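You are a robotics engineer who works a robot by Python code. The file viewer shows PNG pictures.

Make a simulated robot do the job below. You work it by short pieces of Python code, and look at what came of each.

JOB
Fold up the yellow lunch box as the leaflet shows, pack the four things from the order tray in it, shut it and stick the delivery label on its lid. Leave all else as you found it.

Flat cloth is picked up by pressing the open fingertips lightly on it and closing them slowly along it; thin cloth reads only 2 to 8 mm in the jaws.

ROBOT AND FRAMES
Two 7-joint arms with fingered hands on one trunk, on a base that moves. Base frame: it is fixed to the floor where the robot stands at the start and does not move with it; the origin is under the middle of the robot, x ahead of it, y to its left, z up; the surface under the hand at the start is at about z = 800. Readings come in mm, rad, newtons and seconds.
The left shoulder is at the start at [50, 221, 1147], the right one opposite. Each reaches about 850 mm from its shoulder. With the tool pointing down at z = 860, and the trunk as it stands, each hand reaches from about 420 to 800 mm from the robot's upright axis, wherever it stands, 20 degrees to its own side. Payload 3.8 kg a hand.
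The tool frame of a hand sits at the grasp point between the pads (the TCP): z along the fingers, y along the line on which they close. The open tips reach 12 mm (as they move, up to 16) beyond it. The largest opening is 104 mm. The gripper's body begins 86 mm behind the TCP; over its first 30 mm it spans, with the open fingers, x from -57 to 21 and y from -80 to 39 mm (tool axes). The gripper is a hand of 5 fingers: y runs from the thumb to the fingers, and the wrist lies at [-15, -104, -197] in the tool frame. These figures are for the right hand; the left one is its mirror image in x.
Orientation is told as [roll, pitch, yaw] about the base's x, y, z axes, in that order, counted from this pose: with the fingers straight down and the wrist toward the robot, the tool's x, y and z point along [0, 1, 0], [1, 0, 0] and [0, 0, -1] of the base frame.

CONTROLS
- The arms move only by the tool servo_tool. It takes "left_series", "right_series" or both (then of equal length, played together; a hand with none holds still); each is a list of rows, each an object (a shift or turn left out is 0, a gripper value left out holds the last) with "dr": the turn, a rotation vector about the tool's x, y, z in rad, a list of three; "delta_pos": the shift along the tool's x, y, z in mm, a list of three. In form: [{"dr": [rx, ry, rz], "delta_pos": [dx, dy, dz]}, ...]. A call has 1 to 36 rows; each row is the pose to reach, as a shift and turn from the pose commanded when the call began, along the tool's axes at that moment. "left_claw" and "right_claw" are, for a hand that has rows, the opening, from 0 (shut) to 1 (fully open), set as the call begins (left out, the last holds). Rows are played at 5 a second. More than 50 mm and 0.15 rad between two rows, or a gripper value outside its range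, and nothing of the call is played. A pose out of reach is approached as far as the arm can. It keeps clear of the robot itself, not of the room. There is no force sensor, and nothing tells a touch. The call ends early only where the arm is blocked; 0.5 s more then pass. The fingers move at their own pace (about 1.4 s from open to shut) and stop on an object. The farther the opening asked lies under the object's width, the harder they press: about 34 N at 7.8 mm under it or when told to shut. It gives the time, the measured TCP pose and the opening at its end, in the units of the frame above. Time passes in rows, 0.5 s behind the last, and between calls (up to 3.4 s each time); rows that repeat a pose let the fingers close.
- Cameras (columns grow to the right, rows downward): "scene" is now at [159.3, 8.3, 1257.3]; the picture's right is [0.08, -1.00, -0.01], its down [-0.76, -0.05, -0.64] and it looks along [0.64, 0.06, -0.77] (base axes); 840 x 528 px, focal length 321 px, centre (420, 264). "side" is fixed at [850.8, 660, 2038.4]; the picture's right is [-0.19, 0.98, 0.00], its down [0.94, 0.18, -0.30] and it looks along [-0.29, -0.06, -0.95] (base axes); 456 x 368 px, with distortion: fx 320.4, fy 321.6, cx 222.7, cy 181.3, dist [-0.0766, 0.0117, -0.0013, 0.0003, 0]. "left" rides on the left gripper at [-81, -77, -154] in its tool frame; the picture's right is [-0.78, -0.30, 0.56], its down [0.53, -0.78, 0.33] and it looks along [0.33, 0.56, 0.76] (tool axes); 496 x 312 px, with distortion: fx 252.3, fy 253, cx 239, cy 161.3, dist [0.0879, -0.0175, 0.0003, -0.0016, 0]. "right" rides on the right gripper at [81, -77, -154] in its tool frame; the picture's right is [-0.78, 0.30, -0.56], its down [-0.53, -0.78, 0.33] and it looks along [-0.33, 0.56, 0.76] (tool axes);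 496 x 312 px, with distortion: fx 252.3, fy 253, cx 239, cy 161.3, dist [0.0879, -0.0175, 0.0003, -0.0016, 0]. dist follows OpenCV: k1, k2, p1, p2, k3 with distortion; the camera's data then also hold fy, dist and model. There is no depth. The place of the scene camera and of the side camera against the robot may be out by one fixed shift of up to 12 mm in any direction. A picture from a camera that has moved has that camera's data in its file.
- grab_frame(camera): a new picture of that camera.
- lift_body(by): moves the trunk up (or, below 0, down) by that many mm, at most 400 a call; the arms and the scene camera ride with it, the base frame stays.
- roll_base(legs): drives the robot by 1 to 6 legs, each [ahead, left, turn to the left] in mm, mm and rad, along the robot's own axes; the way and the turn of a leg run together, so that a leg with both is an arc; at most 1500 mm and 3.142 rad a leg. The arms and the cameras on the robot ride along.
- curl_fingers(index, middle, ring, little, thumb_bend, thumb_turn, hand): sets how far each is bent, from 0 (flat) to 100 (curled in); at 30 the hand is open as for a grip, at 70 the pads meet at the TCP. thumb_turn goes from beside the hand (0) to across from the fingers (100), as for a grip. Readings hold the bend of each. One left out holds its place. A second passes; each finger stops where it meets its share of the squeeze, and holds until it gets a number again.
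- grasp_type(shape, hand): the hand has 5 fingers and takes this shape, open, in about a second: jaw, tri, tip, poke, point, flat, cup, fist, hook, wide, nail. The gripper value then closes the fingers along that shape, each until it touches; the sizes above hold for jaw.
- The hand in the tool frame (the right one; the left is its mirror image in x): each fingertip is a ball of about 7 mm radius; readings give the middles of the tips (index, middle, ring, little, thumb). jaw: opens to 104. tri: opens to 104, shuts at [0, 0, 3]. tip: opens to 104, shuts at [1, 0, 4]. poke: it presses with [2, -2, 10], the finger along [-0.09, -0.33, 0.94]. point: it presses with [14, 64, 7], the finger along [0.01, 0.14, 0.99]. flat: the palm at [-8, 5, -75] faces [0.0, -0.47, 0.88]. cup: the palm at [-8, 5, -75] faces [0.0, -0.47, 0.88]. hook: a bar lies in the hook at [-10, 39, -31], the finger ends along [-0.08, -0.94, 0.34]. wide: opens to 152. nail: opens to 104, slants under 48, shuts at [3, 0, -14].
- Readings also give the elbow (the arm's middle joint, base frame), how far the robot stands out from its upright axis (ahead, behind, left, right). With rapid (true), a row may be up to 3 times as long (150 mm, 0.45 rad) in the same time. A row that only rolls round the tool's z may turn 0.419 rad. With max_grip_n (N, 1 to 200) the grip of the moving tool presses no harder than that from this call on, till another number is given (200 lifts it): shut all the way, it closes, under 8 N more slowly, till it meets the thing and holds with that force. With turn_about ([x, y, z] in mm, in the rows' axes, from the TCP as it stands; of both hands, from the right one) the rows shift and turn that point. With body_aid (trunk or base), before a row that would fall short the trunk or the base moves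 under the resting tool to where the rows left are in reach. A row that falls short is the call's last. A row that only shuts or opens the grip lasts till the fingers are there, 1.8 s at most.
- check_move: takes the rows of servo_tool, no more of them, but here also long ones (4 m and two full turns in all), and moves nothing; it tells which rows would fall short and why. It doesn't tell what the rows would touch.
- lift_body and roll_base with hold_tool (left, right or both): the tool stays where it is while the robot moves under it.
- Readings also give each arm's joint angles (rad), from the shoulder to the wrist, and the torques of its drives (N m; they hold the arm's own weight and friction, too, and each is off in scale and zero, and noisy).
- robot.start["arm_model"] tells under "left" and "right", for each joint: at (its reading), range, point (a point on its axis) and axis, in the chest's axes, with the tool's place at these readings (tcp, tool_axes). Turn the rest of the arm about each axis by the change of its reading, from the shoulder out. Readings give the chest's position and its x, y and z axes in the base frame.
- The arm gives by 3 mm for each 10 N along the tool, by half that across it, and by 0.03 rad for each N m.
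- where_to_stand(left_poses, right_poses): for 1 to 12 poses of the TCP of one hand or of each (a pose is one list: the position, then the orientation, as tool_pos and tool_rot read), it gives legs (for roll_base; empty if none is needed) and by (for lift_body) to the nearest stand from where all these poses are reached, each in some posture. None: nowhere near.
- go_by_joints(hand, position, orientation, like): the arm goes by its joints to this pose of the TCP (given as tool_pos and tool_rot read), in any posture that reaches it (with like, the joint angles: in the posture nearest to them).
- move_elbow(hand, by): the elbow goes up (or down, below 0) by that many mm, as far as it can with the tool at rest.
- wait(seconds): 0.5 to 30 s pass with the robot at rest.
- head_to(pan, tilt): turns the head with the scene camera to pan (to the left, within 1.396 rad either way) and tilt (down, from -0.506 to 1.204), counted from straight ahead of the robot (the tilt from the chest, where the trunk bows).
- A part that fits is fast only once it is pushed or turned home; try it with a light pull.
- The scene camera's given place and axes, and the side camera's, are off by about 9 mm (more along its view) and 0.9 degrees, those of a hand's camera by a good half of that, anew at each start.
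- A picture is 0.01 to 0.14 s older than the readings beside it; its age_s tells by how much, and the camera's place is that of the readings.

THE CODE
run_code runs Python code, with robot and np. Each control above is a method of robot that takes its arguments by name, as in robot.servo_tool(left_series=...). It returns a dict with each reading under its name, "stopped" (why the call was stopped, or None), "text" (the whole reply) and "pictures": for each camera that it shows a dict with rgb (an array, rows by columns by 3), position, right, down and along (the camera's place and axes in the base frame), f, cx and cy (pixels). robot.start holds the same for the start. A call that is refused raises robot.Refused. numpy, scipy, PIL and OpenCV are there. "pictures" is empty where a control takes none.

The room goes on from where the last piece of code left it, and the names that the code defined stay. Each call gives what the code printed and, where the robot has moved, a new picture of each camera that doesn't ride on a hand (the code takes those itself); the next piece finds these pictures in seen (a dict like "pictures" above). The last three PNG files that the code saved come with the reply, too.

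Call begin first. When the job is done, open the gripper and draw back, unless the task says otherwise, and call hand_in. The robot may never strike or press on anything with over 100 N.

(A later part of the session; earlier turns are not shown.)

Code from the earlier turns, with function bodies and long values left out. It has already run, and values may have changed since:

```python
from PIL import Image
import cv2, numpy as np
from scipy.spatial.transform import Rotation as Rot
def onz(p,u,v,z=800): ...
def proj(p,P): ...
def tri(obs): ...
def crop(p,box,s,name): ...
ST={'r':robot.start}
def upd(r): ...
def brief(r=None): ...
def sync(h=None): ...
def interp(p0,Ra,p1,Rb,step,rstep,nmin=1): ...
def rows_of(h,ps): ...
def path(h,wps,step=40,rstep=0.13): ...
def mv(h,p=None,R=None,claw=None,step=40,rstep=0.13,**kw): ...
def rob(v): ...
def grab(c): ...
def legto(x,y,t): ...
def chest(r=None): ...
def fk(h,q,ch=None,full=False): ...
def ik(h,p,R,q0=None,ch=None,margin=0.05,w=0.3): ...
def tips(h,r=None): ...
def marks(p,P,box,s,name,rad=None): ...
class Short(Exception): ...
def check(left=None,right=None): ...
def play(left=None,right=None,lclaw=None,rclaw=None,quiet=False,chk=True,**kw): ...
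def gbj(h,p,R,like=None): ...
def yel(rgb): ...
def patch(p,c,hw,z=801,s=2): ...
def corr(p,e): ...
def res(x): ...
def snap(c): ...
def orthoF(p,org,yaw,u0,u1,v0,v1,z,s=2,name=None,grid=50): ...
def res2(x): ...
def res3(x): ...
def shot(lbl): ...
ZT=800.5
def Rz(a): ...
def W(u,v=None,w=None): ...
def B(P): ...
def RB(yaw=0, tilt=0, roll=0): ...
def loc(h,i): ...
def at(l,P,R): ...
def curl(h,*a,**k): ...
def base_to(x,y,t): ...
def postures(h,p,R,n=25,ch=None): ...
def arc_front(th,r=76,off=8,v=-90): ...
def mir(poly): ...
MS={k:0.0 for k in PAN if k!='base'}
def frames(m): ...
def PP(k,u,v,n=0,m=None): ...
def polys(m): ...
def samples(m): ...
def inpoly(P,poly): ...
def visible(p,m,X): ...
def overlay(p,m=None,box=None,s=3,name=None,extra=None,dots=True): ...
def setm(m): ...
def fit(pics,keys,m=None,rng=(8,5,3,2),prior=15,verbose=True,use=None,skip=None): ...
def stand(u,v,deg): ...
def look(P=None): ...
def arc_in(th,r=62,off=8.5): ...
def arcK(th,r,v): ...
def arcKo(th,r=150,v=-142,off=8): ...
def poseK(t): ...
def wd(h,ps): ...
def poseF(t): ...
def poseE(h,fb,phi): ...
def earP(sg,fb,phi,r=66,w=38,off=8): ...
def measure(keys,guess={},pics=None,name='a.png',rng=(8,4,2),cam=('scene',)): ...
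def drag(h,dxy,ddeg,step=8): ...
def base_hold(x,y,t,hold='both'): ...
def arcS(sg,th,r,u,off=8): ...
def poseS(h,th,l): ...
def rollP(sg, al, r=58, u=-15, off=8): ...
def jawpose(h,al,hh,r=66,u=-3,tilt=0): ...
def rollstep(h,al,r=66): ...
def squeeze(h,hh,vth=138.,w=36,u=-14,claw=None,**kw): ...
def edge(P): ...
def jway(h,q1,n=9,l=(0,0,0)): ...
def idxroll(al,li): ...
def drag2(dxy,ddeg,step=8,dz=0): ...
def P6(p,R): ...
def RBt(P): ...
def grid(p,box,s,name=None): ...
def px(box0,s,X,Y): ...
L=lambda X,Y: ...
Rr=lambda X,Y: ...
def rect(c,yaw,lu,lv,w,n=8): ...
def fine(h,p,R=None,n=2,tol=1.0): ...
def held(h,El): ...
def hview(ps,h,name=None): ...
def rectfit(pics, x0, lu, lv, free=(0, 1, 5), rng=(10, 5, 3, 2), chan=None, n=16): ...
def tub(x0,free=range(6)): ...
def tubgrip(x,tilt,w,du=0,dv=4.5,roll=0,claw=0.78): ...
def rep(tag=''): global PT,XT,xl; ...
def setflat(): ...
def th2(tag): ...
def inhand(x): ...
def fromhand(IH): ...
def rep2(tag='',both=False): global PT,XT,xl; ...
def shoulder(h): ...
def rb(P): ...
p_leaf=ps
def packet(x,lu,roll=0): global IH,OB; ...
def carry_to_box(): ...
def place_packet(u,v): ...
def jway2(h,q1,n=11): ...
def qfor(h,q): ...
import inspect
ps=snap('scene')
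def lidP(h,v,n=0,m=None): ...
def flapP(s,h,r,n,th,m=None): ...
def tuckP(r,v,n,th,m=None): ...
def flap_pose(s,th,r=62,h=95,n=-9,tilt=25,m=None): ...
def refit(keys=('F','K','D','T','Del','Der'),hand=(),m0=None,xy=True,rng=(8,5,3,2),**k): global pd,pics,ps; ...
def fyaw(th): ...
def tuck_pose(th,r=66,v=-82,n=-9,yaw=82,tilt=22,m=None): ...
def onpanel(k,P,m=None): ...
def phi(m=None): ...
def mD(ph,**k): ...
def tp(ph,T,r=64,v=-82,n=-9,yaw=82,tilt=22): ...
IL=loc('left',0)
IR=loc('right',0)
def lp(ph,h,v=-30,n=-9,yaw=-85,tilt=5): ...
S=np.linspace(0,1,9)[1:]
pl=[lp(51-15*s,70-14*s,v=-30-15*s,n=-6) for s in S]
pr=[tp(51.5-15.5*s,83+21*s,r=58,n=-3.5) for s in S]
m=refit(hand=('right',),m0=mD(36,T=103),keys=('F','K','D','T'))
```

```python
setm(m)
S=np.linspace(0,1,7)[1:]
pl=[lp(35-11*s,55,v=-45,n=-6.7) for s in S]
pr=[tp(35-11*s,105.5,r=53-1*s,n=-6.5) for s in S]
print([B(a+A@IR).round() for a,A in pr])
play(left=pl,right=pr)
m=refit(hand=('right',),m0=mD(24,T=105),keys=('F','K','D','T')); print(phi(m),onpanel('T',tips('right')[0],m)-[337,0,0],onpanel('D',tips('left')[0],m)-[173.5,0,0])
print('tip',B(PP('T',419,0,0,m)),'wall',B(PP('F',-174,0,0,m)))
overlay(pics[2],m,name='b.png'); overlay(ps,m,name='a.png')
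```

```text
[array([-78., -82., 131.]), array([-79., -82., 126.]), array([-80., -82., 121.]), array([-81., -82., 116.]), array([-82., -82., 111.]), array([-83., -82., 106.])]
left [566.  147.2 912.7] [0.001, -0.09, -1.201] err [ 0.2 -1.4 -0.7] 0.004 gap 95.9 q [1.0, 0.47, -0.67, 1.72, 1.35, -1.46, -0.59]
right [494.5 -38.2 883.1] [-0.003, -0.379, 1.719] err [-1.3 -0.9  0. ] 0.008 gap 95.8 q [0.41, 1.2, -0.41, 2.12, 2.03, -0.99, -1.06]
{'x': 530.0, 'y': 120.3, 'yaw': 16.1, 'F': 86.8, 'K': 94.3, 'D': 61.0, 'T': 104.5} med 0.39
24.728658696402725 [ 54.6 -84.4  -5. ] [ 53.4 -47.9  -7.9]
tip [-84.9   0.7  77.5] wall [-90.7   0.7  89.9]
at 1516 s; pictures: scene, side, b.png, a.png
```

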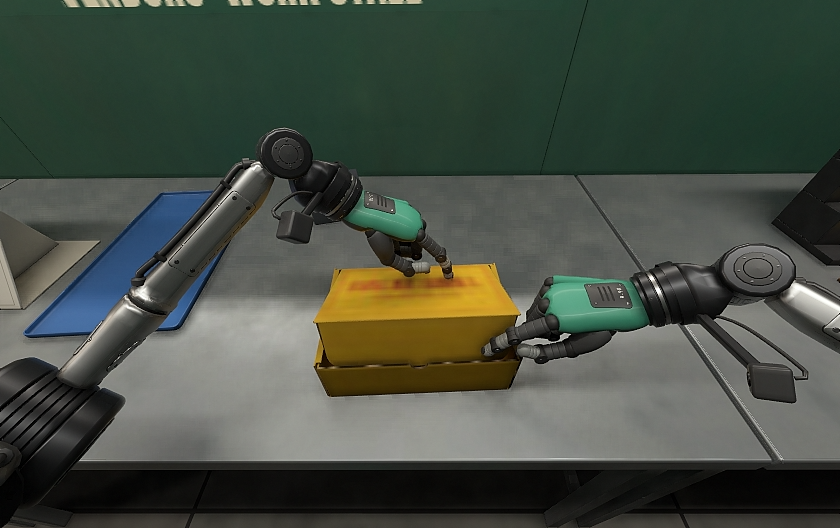

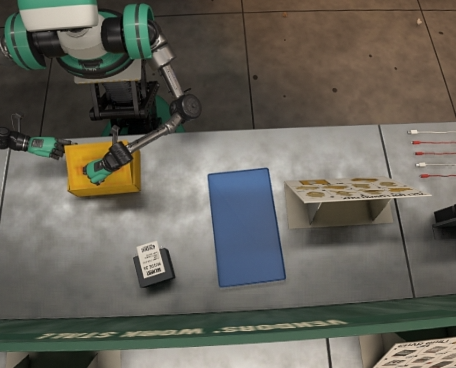

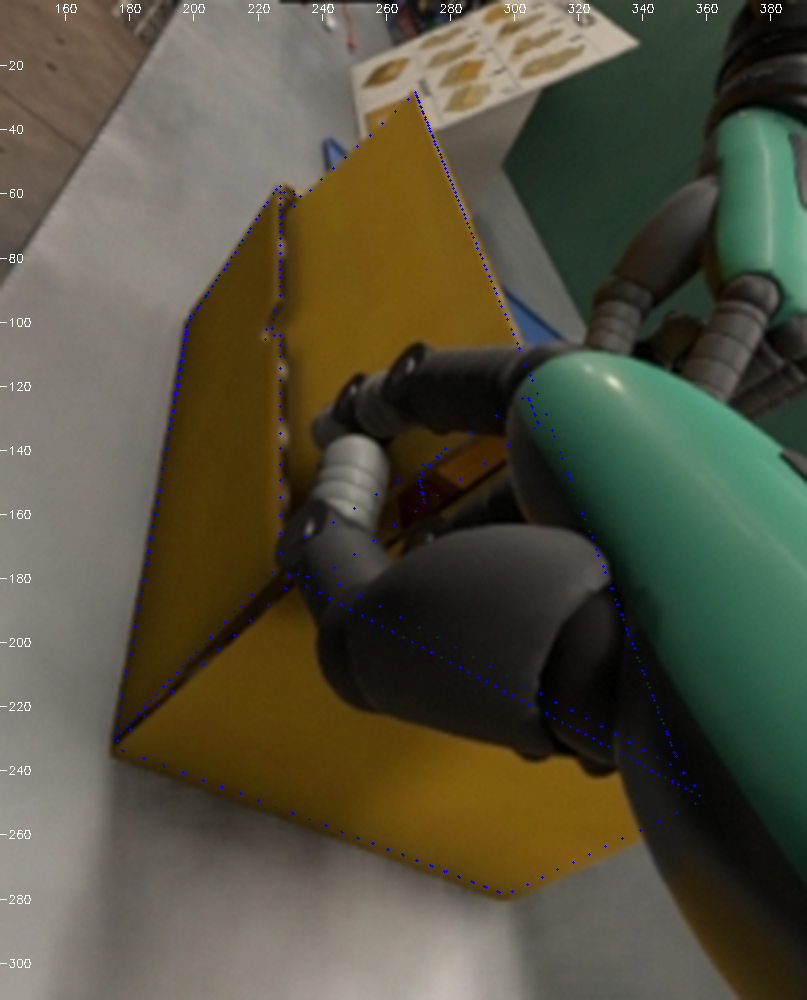

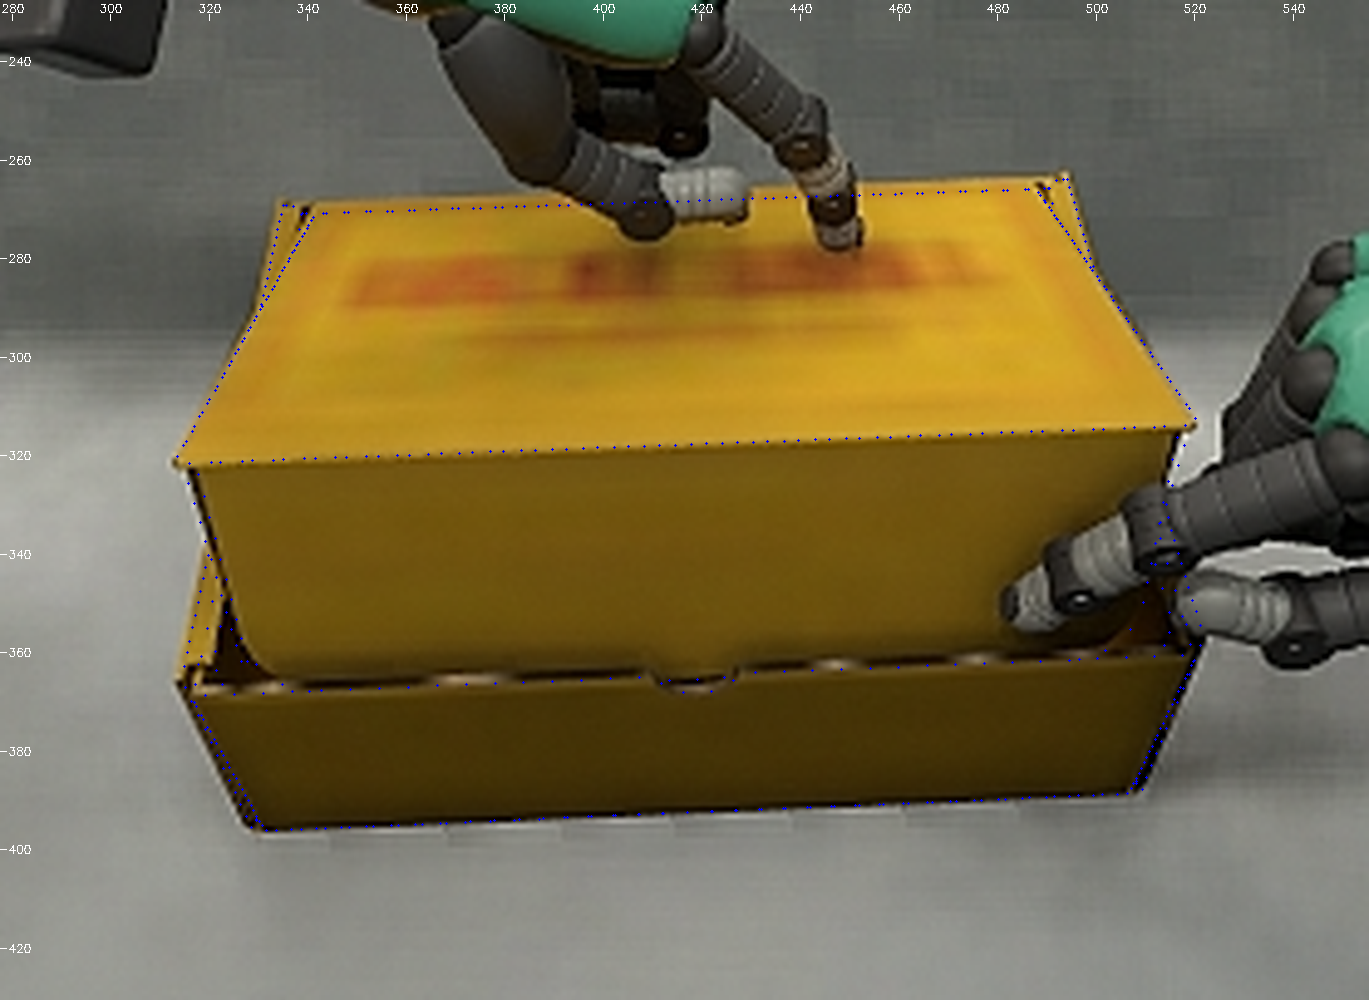

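```python
setm(m)
t=B(tips('right')[0])
play(left=[lp(ph,55,v=-45,n=-7.5) for ph in (23,21.5,20,18.5)],right=[at(IR,W(t+np.array([-1.0*i,0,0])),RB(82,22)) for i in (1,2,3,4)],quiet=True)
pr=path('right',[at(IR,W(t+np.array([-22,-10,12])),RB(82,22)),at(IR,W(-100,-90,170),RB(75,10))],step=15)
print(wd('right',pr))
play(right=pr)
m=refit(hand=('right',),m0=mD(18,T=98),keys=('F','K','D','T')); print(phi(m),onpanel('D',tips('left')[0],m)-[173.5,0,0])
overlay(pics[2],m,name='b.png')
```

```text
[342, 333, 324, 315, 308, 303, 299]
right [474.6 -53.6 958.8] [0.001, -0.172, 1.593] err [ 0.4  1.4 -0.9] 0.004 gap 95.8 q [0.59, 1.35, -0.33, 2.33, 1.92, -1.07, -0.58]
{'x': 529.7, 'y': 120.2, 'yaw': 16.1, 'F': 86.5, 'K': 93.3, 'D': 65.6, 'T': 99.8} med 0.4
21.083757733168838 [ 56.6 -46.9  -7.9]
at 1520 s; pictures: scene, side, b.png
```

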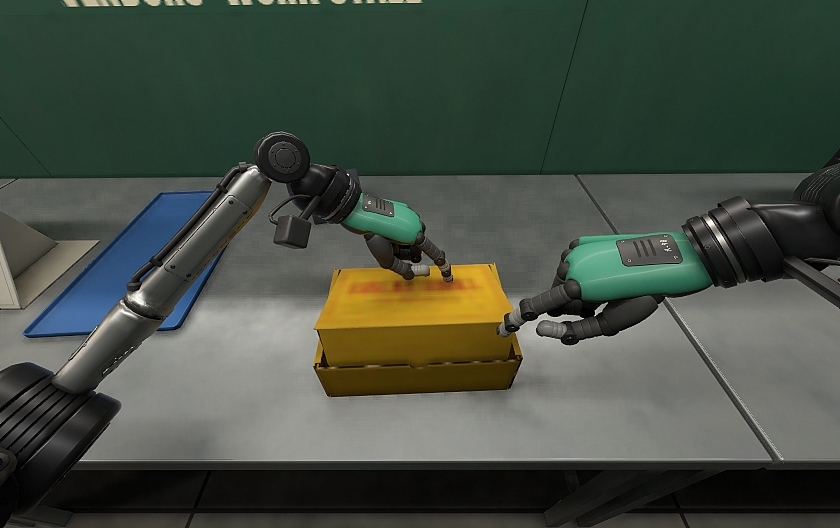

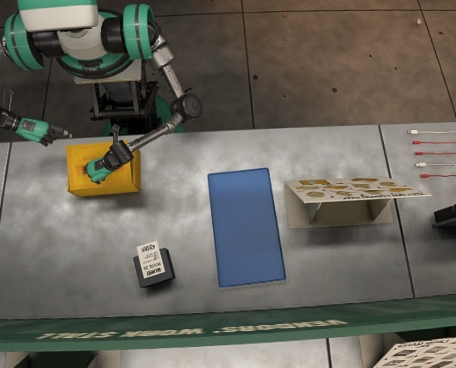

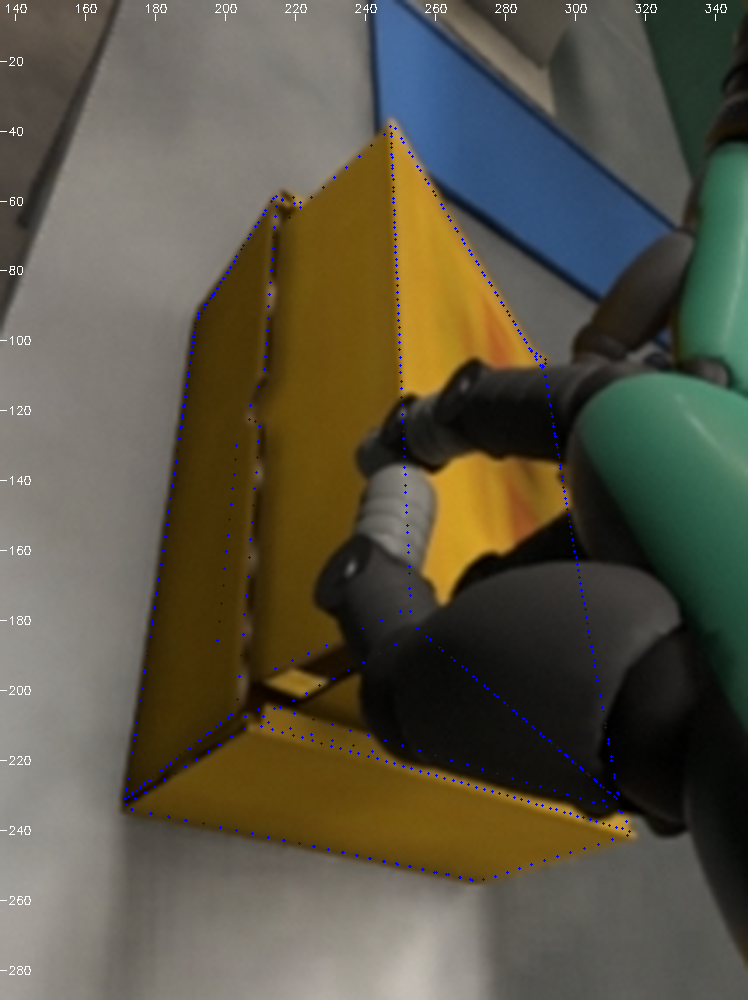

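```python
setm(m)
def rp(ph,h=142,v=-10,n=-8,yaw=70,tilt=8): return at(IR,lidP(h,v,n,mD(ph)),RB(yaw,tilt))
pr=path('right',[at(IR,W(-50,-15,175),RB(70,8)),rp(21,n=-14)],step=20)
print(wd('right',pr))
play(right=pr,quiet=True)
play(right=path('right',[rp(ph) for ph in (21,19,17)],step=6),quiet=True)
t=B(tips('left')[0])
play(left=path('left',[at(IL,W(t+[5,0,25]),RB(-85,5)),at(IL,W(35,120,170),RB(-75,10))],step=25),quiet=True)
play(right=path('right',[rp(ph) for ph in (15,13,11,9,7,5)],step=6))
m=refit(hand=('left','right'),m0=mD(5,T=90),keys=('F','K','D','T')); print(phi(m),onpanel('D',tips('right')[0],m)-[173.5,0,0],B(tips('right')[0]))
overlay(pics[3],m,name='b.png'); overlay(pics[2],m,name='c.png')
```

```text
[302, 306, 311, 317, 323, 324, 325]
right [482.2  30.8 901.9] [0.003, -0.14, 1.508] err [-1.6 -0.4 -0.1] 0.007 gap 0.0 q [0.79, 0.97, -0.69, 2.28, 1.41, -1.13, -0.26]
{'x': 529.2, 'y': 120.2, 'yaw': 16.2, 'F': 86.2, 'K': 93.1, 'D': 81.5, 'T': 86.2} med 0.5
5.410664319285814 [143.2  -9.1  -7.2] [-62.1  -9.1 110.6]
at 1526 s; pictures: scene, side, b.png, c.png
```

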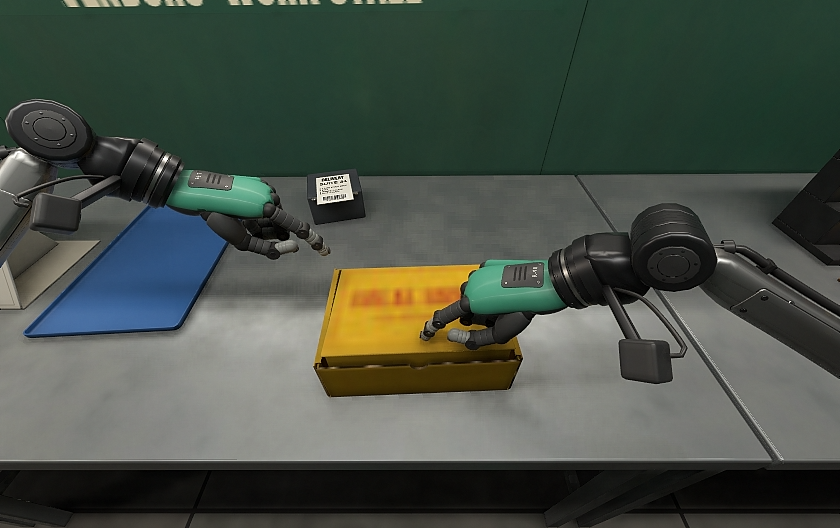

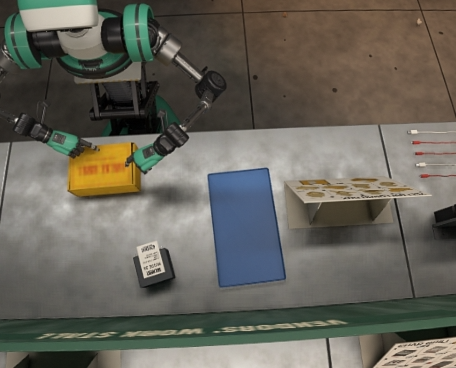

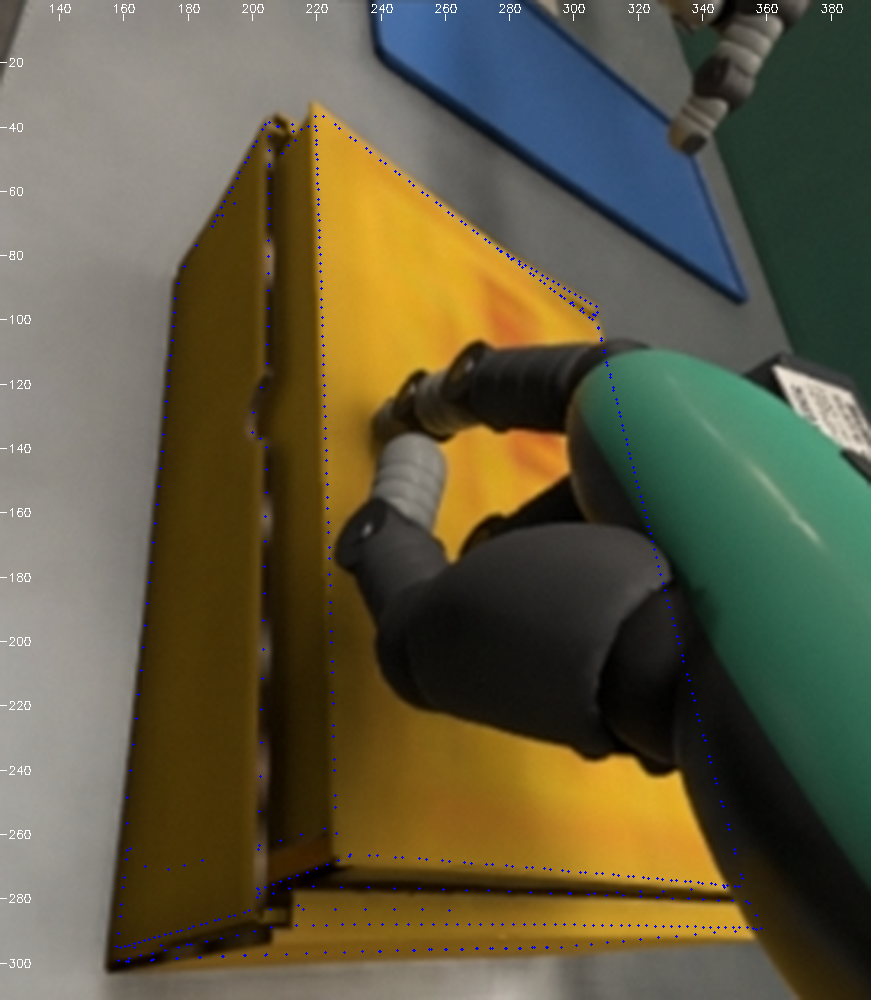

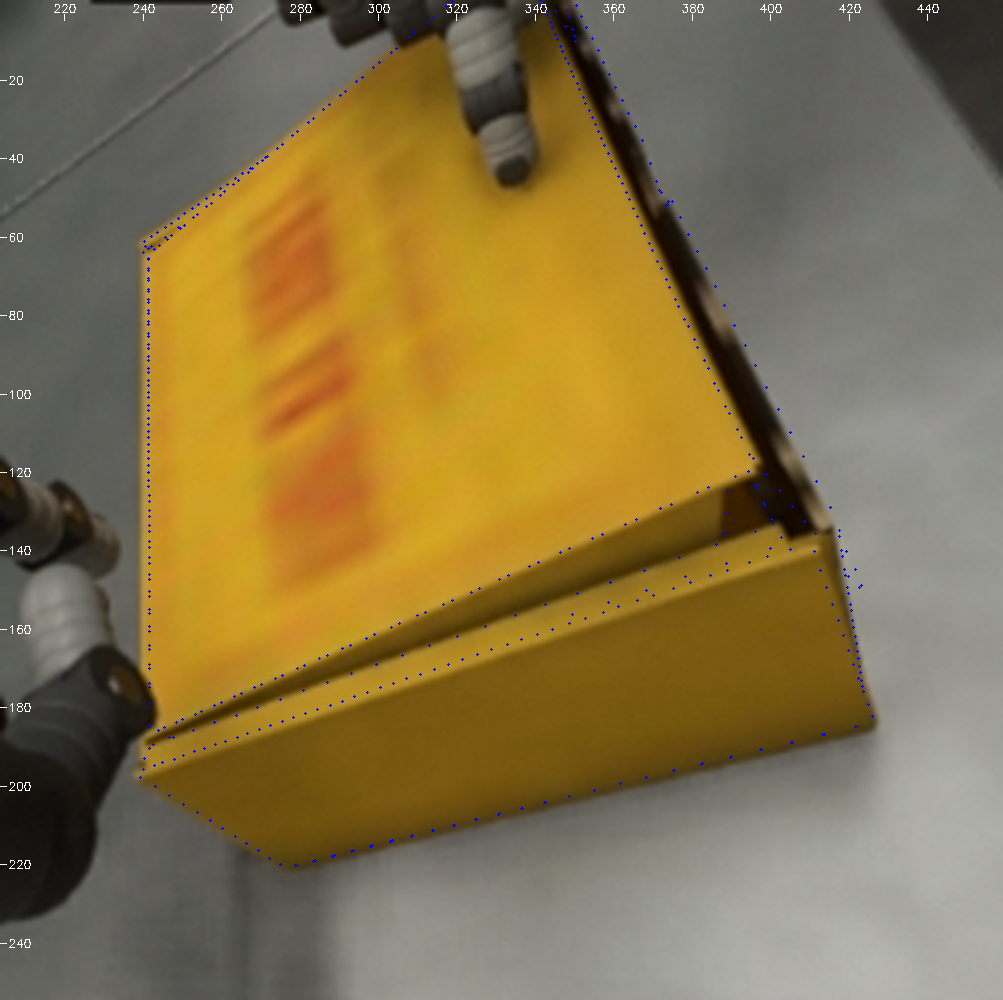

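```python
setm(m)
for w in (104,99,95,92):
    play(right=path('right',[at(IR,W(-62,-8,w),RB(70,8))],step=3),quiet=True)
    print(w,B(tips('right')[0]).round(1),ST['r']['right_bend'],np.round(ST['r']['right_joint torques'],1) if 'right_joint torques' in ST['r'] else '')
print([k for k in ST['r'].keys()])
m=refit(hand=('left','right'),m0=mD(-1,T=86),keys=('F','K','D')); print(phi(m),onpanel('D',tips('right')[0],m)-[173.5,0,0])
overlay(pics[3],m,name='b.png',dots=False); overlay(pics[2],m,name='c.png',dots=False)
```

```text
104 [-62.3  -9.5 104.1] [30.0, 100.0, 100.0, 100.0, 98.0, 87.0] [ 9.3  3.2  5.3  2.5  0.4  0.4 -0. ]
99 [-62.1  -7.6 100. ] [29.0, 100.0, 100.0, 100.0, 98.0, 87.0] [8.8 3.2 5.4 2.5 0.4 0.7 0. ]
95 [-61.6  -9.   96.3] [29.0, 100.0, 100.0, 100.0, 98.0, 87.0] [9.4 3.2 5.7 2.5 0.4 0.5 0. ]
92 [-60.9  -7.6  94.6] [29.0, 100.0, 100.0, 100.0, 98.0, 87.0] [8.6 3.3 5.7 2.9 0.4 0.6 0.1]
['stopped', 'text', 't', 'left_tool_pos', 'left_tool_rot', 'left_finger_gap', 'left_shape', 'left_bend', 'left_fingertips', 'left_joint angles', 'left_joint torques', 'left_elbow', 'right_tool_pos', 'right_tool_rot', 'right_finger_gap', 'right_shape', 'right_bend', 'right_fingertips', 'right_joint angles', 'right_joint torques', 'right_elbow', "right joints allow a turn about the tool's z of", 'trunk travel left (down, up)', 'robot x, y, heading', 'stands out', 'chest position', 'chest axes', 'head pan, tilt', 'pictures']
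{'x': 529.1, 'y': 120.9, 'yaw': 16.3, 'F': 90.7, 'K': 92.6, 'D': 88.1} med 0.39
-0.6962245134237008 [142.   -8.2  -6.4]
at 1530 s; pictures: scene, side, b.png, c.png
```

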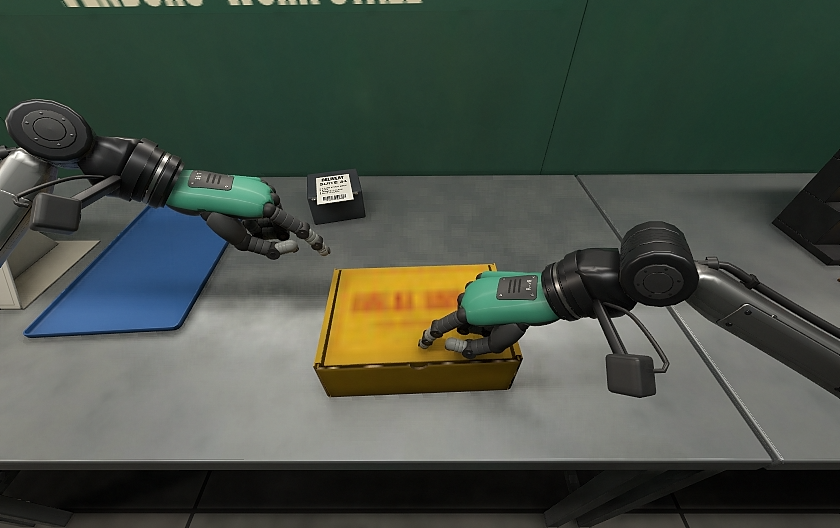

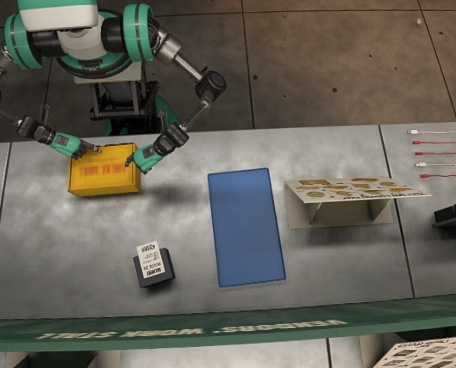

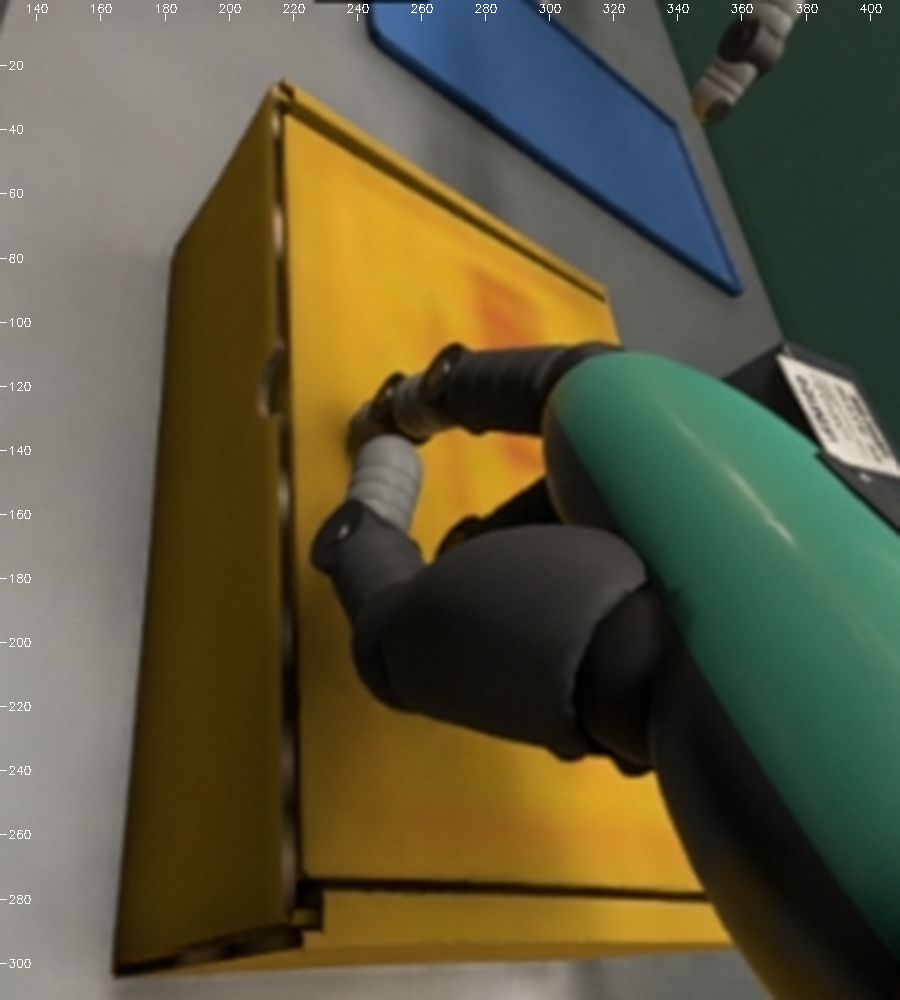

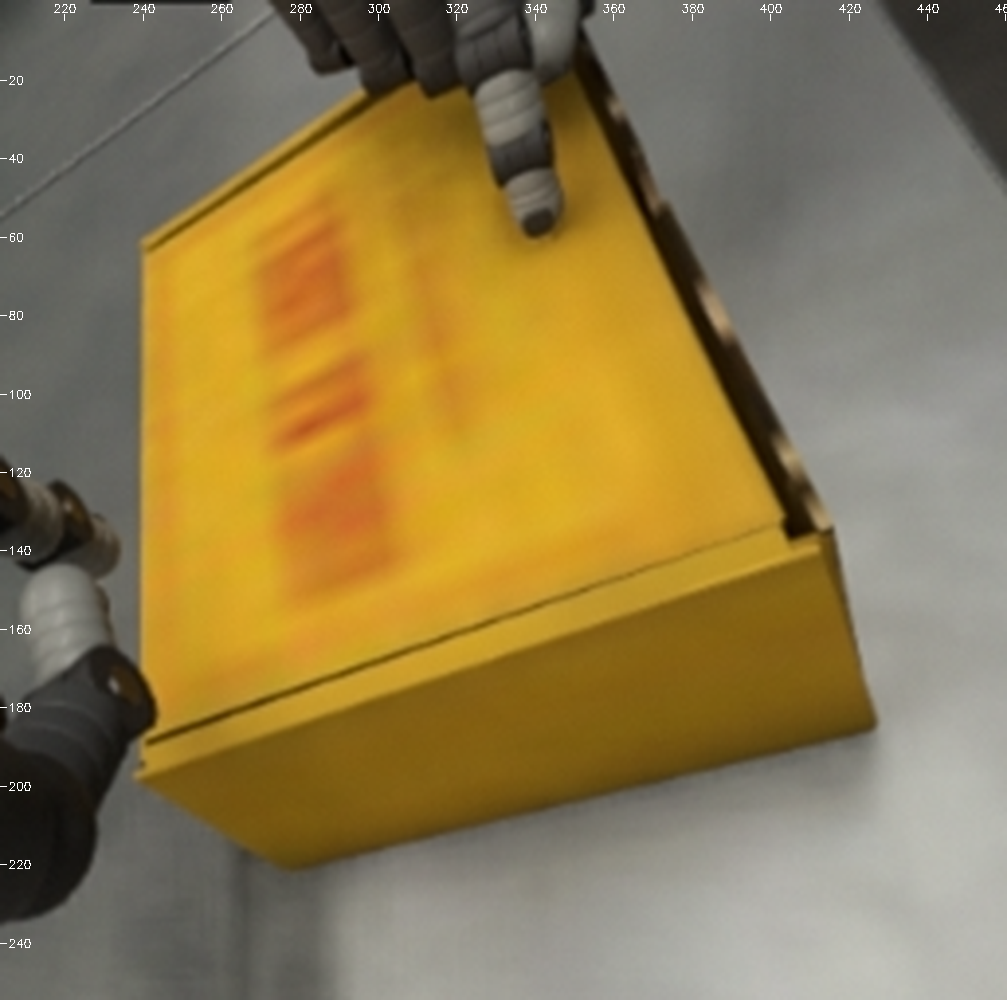

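```python
setm(m)
play(right=path('right',[at(IR,W(-62,-8,118),RB(70,8))],step=3),quiet=True)
upd(robot.wait(seconds=1.5))
m=refit(hand=('left','right'),m0=mD(1,T=86),keys=('F','K','D')); print(phi(m),onpanel('D',tips('right')[0],m)-[173.5,0,0])
overlay(pics[3],m,name='b.png',dots=False); overlay(pics[2],m,name='c.png',dots=False)
```

```text
{'x': 528.8, 'y': 120.5, 'yaw': 16.2, 'F': 90.7, 'K': 93.3, 'D': 87.7} med 0.4
-0.9881873973115347 [138.7  -8.7 -32.5]
at 1533 s; pictures: scene, side, b.png, c.png
```

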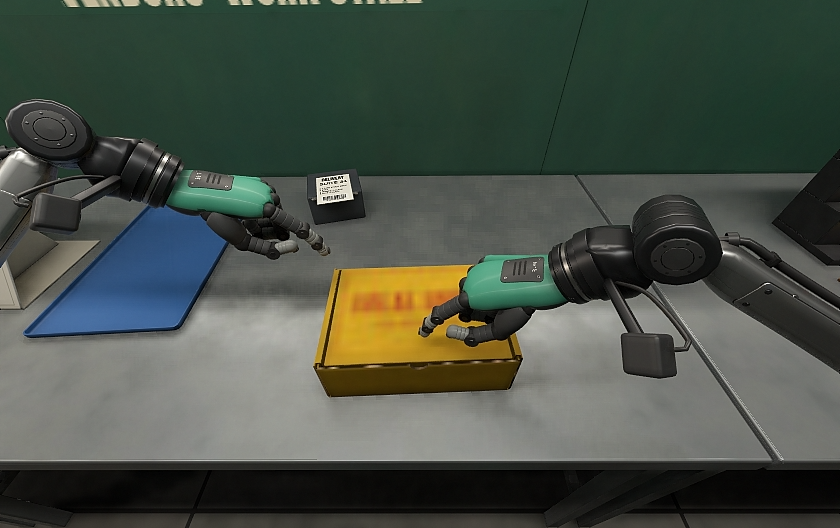

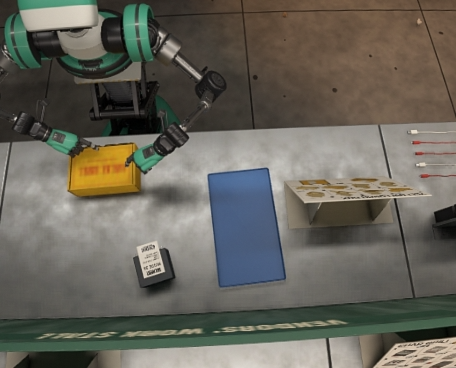

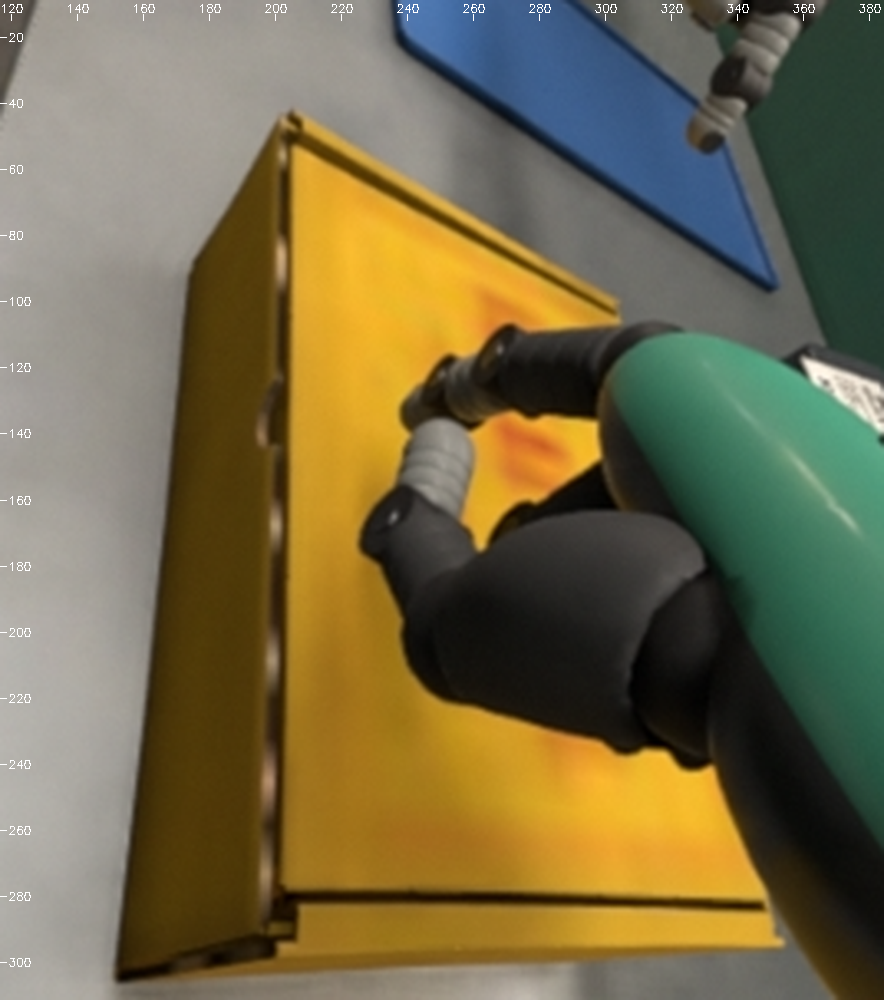

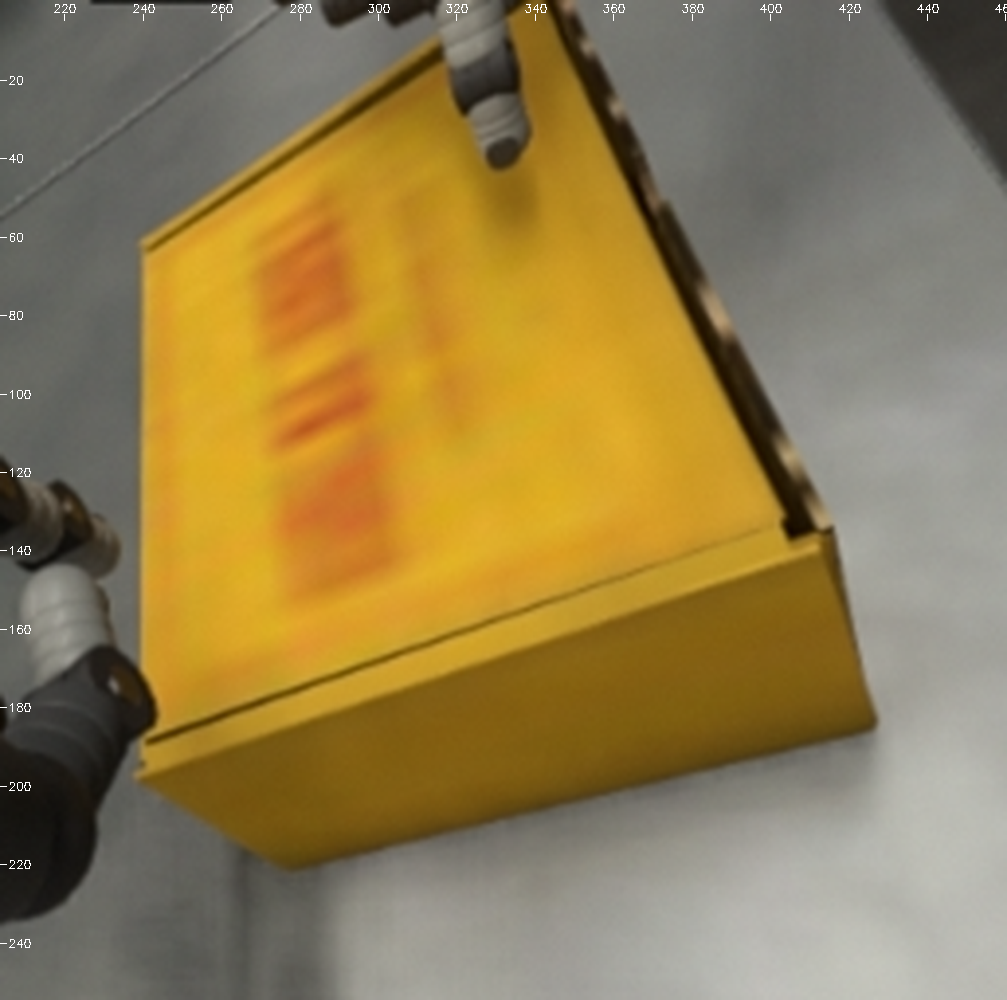

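```python
setm(m); MBOX=dict(m)
play(right=path('right',[at(IR,W(-50,-30,180),RB(70,8)),at(IR,W(-20,-220,220),RB(60,10))]),left=path('left',[at(IL,W(40,200,230),RB(-45,15))]))
look(W(360,200,60)); ps=snap('scene'); pd=snap('side')
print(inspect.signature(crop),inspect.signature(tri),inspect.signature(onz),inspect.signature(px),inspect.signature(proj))
c=proj(ps,np.array([W(360,190,60)]))[0]; d=proj(pd,np.array([W(360,190,60)]))[0]; print(c,d)
def zoom(p,c,hw,hh,name,extra=None,s=None):
    H,Wd=p['rgb'].shape[:2]
    box=(int(max(0,c[0]-hw)),int(max(0,c[1]-hh)),int(min(Wd,c[0]+hw)),int(min(H,c[1]+hh)))
    return overlay(p,MS,box,s or min(1300/(box[2]-box[0]),950/(box[3]-box[1])),name,extra,dots=False)
zoom(ps,c,60,45,'a.png'); zoom(pd,d,45,40,'b.png');
```

```text
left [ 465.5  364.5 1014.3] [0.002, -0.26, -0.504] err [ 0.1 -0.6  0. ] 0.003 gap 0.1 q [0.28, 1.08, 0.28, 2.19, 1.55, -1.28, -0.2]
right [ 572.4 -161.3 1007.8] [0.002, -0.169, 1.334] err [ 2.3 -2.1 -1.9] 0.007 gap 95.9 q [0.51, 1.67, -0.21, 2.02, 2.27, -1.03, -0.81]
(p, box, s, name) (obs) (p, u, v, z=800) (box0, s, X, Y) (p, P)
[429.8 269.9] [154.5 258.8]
at 1536 s; pictures: scene, side, a.png, b.png
```

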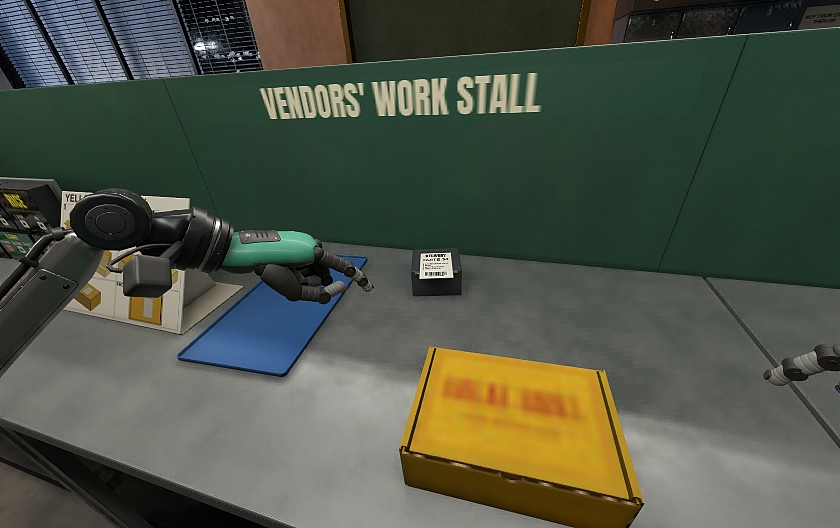

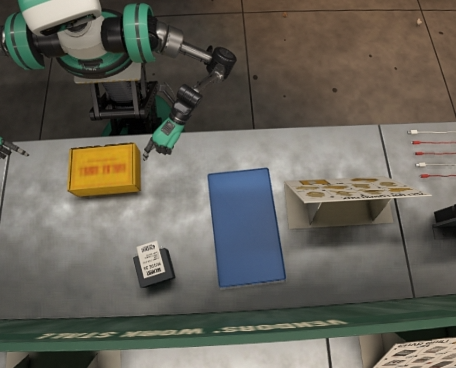

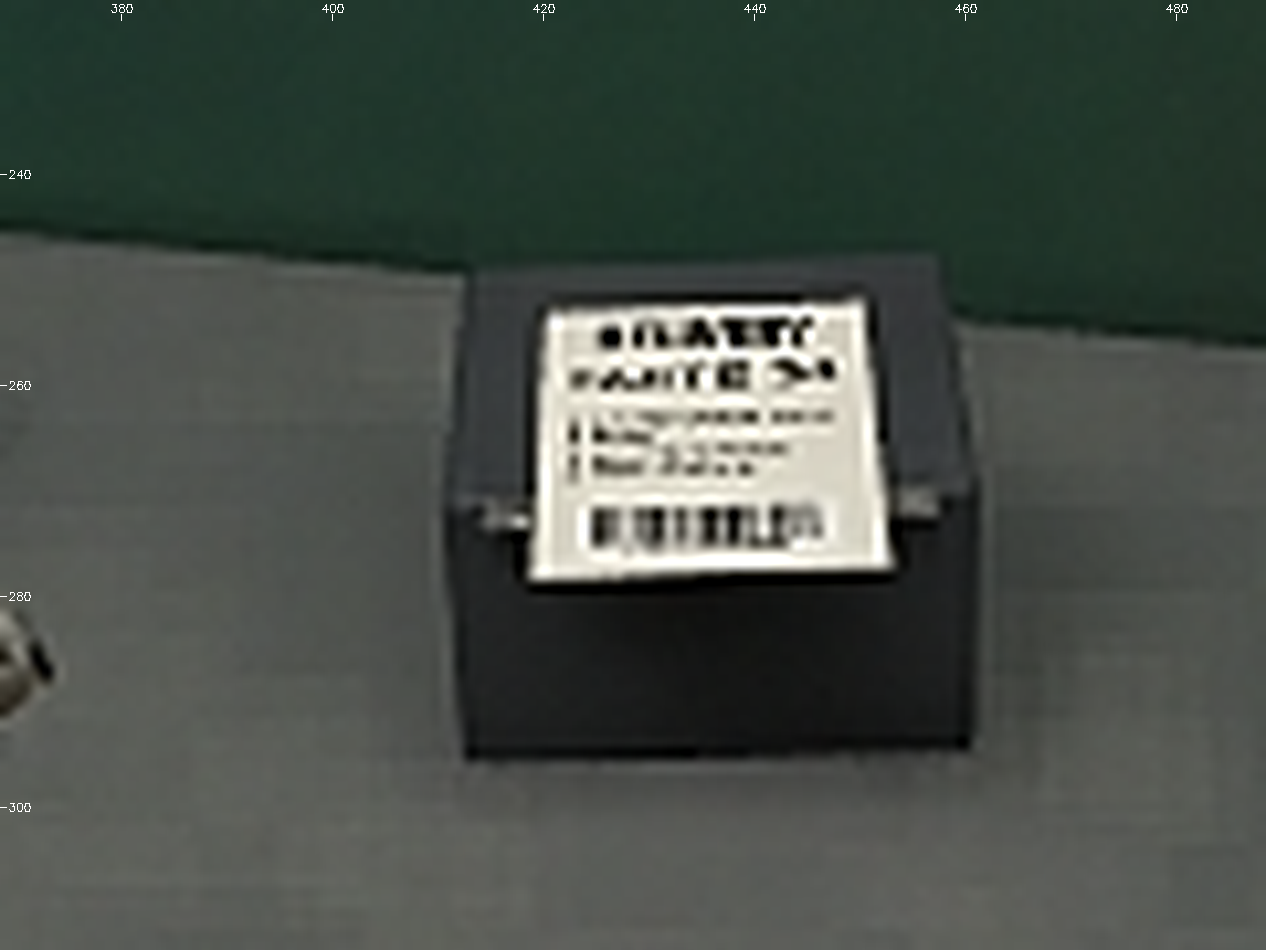

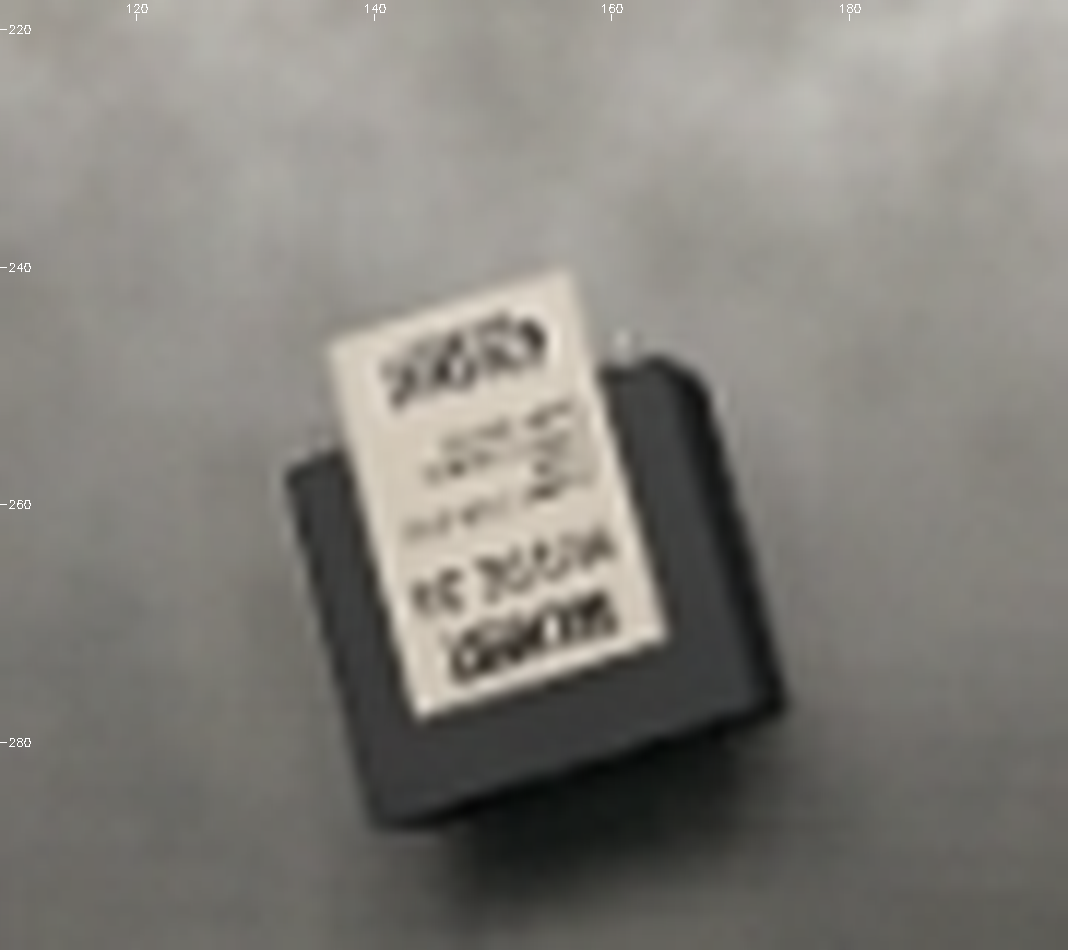

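```python
sa=1266/120; ba=(369,224); sb=950/80; bb=(109,218)
def P2(box0,s,X,Y): return (box0[0]+(X+0.5)/s-0.5, box0[1]+(Y+0.5)/s-0.5)
A={'nl':(527,580),'nr':(895,568),'fl':(545,311),'fr':(866,298)}
Bq={'nl':(568,268),'nr':(326,345),'fl':(668,638),'fr':(418,720)}
LC={}
for k in A:
    o=tri([(ps,*P2(ba,sa,*A[k])),(pd,*P2(bb,sb,*Bq[k]))]); print(k,o); 
    LC[k]=np.array(o[0] if isinstance(o,tuple) else o); print('  ',B(LC[k]).round(1))
A2={'nl':(447,497),'nr':(975,484),'fl':(466,268),'fr':(937,255)}
B2={'nl':(668,355),'nr':(283,470),'fl':(762,712),'fr':(372,825)}
DC={}
for k in A2:
    o=tri([(ps,*P2(ba,sa,*A2[k])),(pd,*P2(bb,sb,*B2[k]))]); DC[k]=np.array(o[0] if isinstance(o,tuple) else o); print(k,B(DC[k]).round(1))
for X,Y in ((465,760),(970,748)): print(B(onz(ps,*P2(ba,sa,X,Y),ZT)).round(1))
print(np.linalg.norm(LC['nl']-LC['nr']),np.linalg.norm(LC['fl']-LC['fr']),np.linalg.norm(LC['nl']-LC['fl']),np.linalg.norm(LC['nr']-LC['fr']))
```

```text
nl (array([756.3, 397.1, 876.5]), [0.5, 0.5])
   [295.8 202.   76. ]
nr (array([793.8, 329.3, 876. ]), [1.4, 1.4])
   [312.7 126.4  75.5]
fl (array([857.3, 452.1, 877.6]), [1.7, 1.7])
   [408.1 226.5  77.1]
fr (array([895. , 384.5, 877.4]), [1.9, 1.9])
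   [425.4 151.1  76.9]
nl [325.1 229.5  75.4]
nr [348.8 113.3  75.6]
fl [431.6 252.8  74.2]
fr [453.9 136.9  74.8]
[329.5 229.4   0. ]
[353.6 113.8   0. ]
77.48342643509022 77.4042957247493 114.98134686478153 115.30350959474343
at 1536 s; pictures: none, as the robot has not moved
```

```python
im=Image.open('leaf.png').crop((300,275,590,360)).resize((1740,510),Image.LANCZOS); im.save('a.png')
Image.fromarray(p_leaf['rgb']).crop((40,290,310,495)).resize((1350,1025),Image.LANCZOS).save('b.png')
def RU(yaw=0,al=0,roll=0): return RB(yaw,90-al)@Rot.from_euler('z',np.pi+np.radians(roll)).as_matrix()
LCc=np.mean([B(LC[k]) for k in LC],0); dL=(B(LC['fl'])+B(LC['fr'])-B(LC['nl'])-B(LC['nr'])); LY=np.degrees(np.arctan2(dL[1],dL[0])); print(LCc,LY)
e=np.array([np.cos(np.radians(LY)),np.sin(np.radians(LY)),0])
pk=(W(LCc-e*47),RU(LY,0)); pc=(W(-40,-20,125),RU(0,20))
for nm,a in (('pick',pk),('place',pc)):
    print(nm,wd('left',[a]))
    for o in postures('left',*a,n=25)[:8]: print('  ',o[0],o[1],B(o[2]).round())
print(ST['r']['left_joint angles'])
```

```text
[360.5 176.5  76.4] 12.355168827314182
pick [551]
   0.83 [1.41, 0.43, -1.48, 1.16, 0.42, -1.01, -1.81] [-126.  314.  240.]
   0.83 [1.38, 0.43, -1.43, 1.16, 0.39, -1.02, -1.84] [-128.  314.  234.]
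   0.79 [1.22, 0.38, -1.14, 1.16, 0.23, -1.07, -1.99] [-140.  304.  196.]
   0.76 [1.17, 0.36, -1.04, 1.16, 0.18, -1.08, -2.05] [-145.  299.  186.]
   0.75 [1.15, 0.35, -1.0, 1.16, 0.15, -1.08, -2.07] [-147.  296.  180.]
   0.74 [1.14, 0.34, -0.98, 1.16, 0.14, -1.08, -2.08] [-147.  294.  178.]
   0.72 [1.11, 0.32, -0.93, 1.16, 0.11, -1.09, -2.11] [-151.  290.  172.]
   0.69 [1.07, 0.29, -0.85, 1.16, 0.06, -1.09, -2.16] [-155.  283.  164.]
place [336]
   0.32 [2.0, 0.27, -1.86, 2.2, -2.02, 1.48, 2.04] [-110.  268.  394.]
   0.3 [1.71, 0.32, -1.66, 2.2, 0.95, -1.7, -1.24] [-105.  282.  314.]
   0.1 [1.39, 0.32, -1.44, 2.2, 0.73, -1.91, -1.43] [-120.  281.  232.]
   0.1 [1.39, 0.32, -1.44, 2.2, -2.41, 1.91, 1.71] [-120.  281.  232.]
   0.1 [1.39, 0.32, -1.44, 2.2, -2.41, 1.91, 1.71] [-120.  281.  232.]
   0.1 [1.39, 0.32, -1.44, 2.2, -2.41, 1.91, 1.71] [-120.  281.  232.]
   0.1 [1.39, 0.32, -1.44, 2.2, -2.41, 1.91, 1.71] [-120.  281.  232.]
[0.286, 1.079, 0.279, 2.185, 1.548, -1.279, -0.204]
at 1536 s; pictures: a.png, b.png
```

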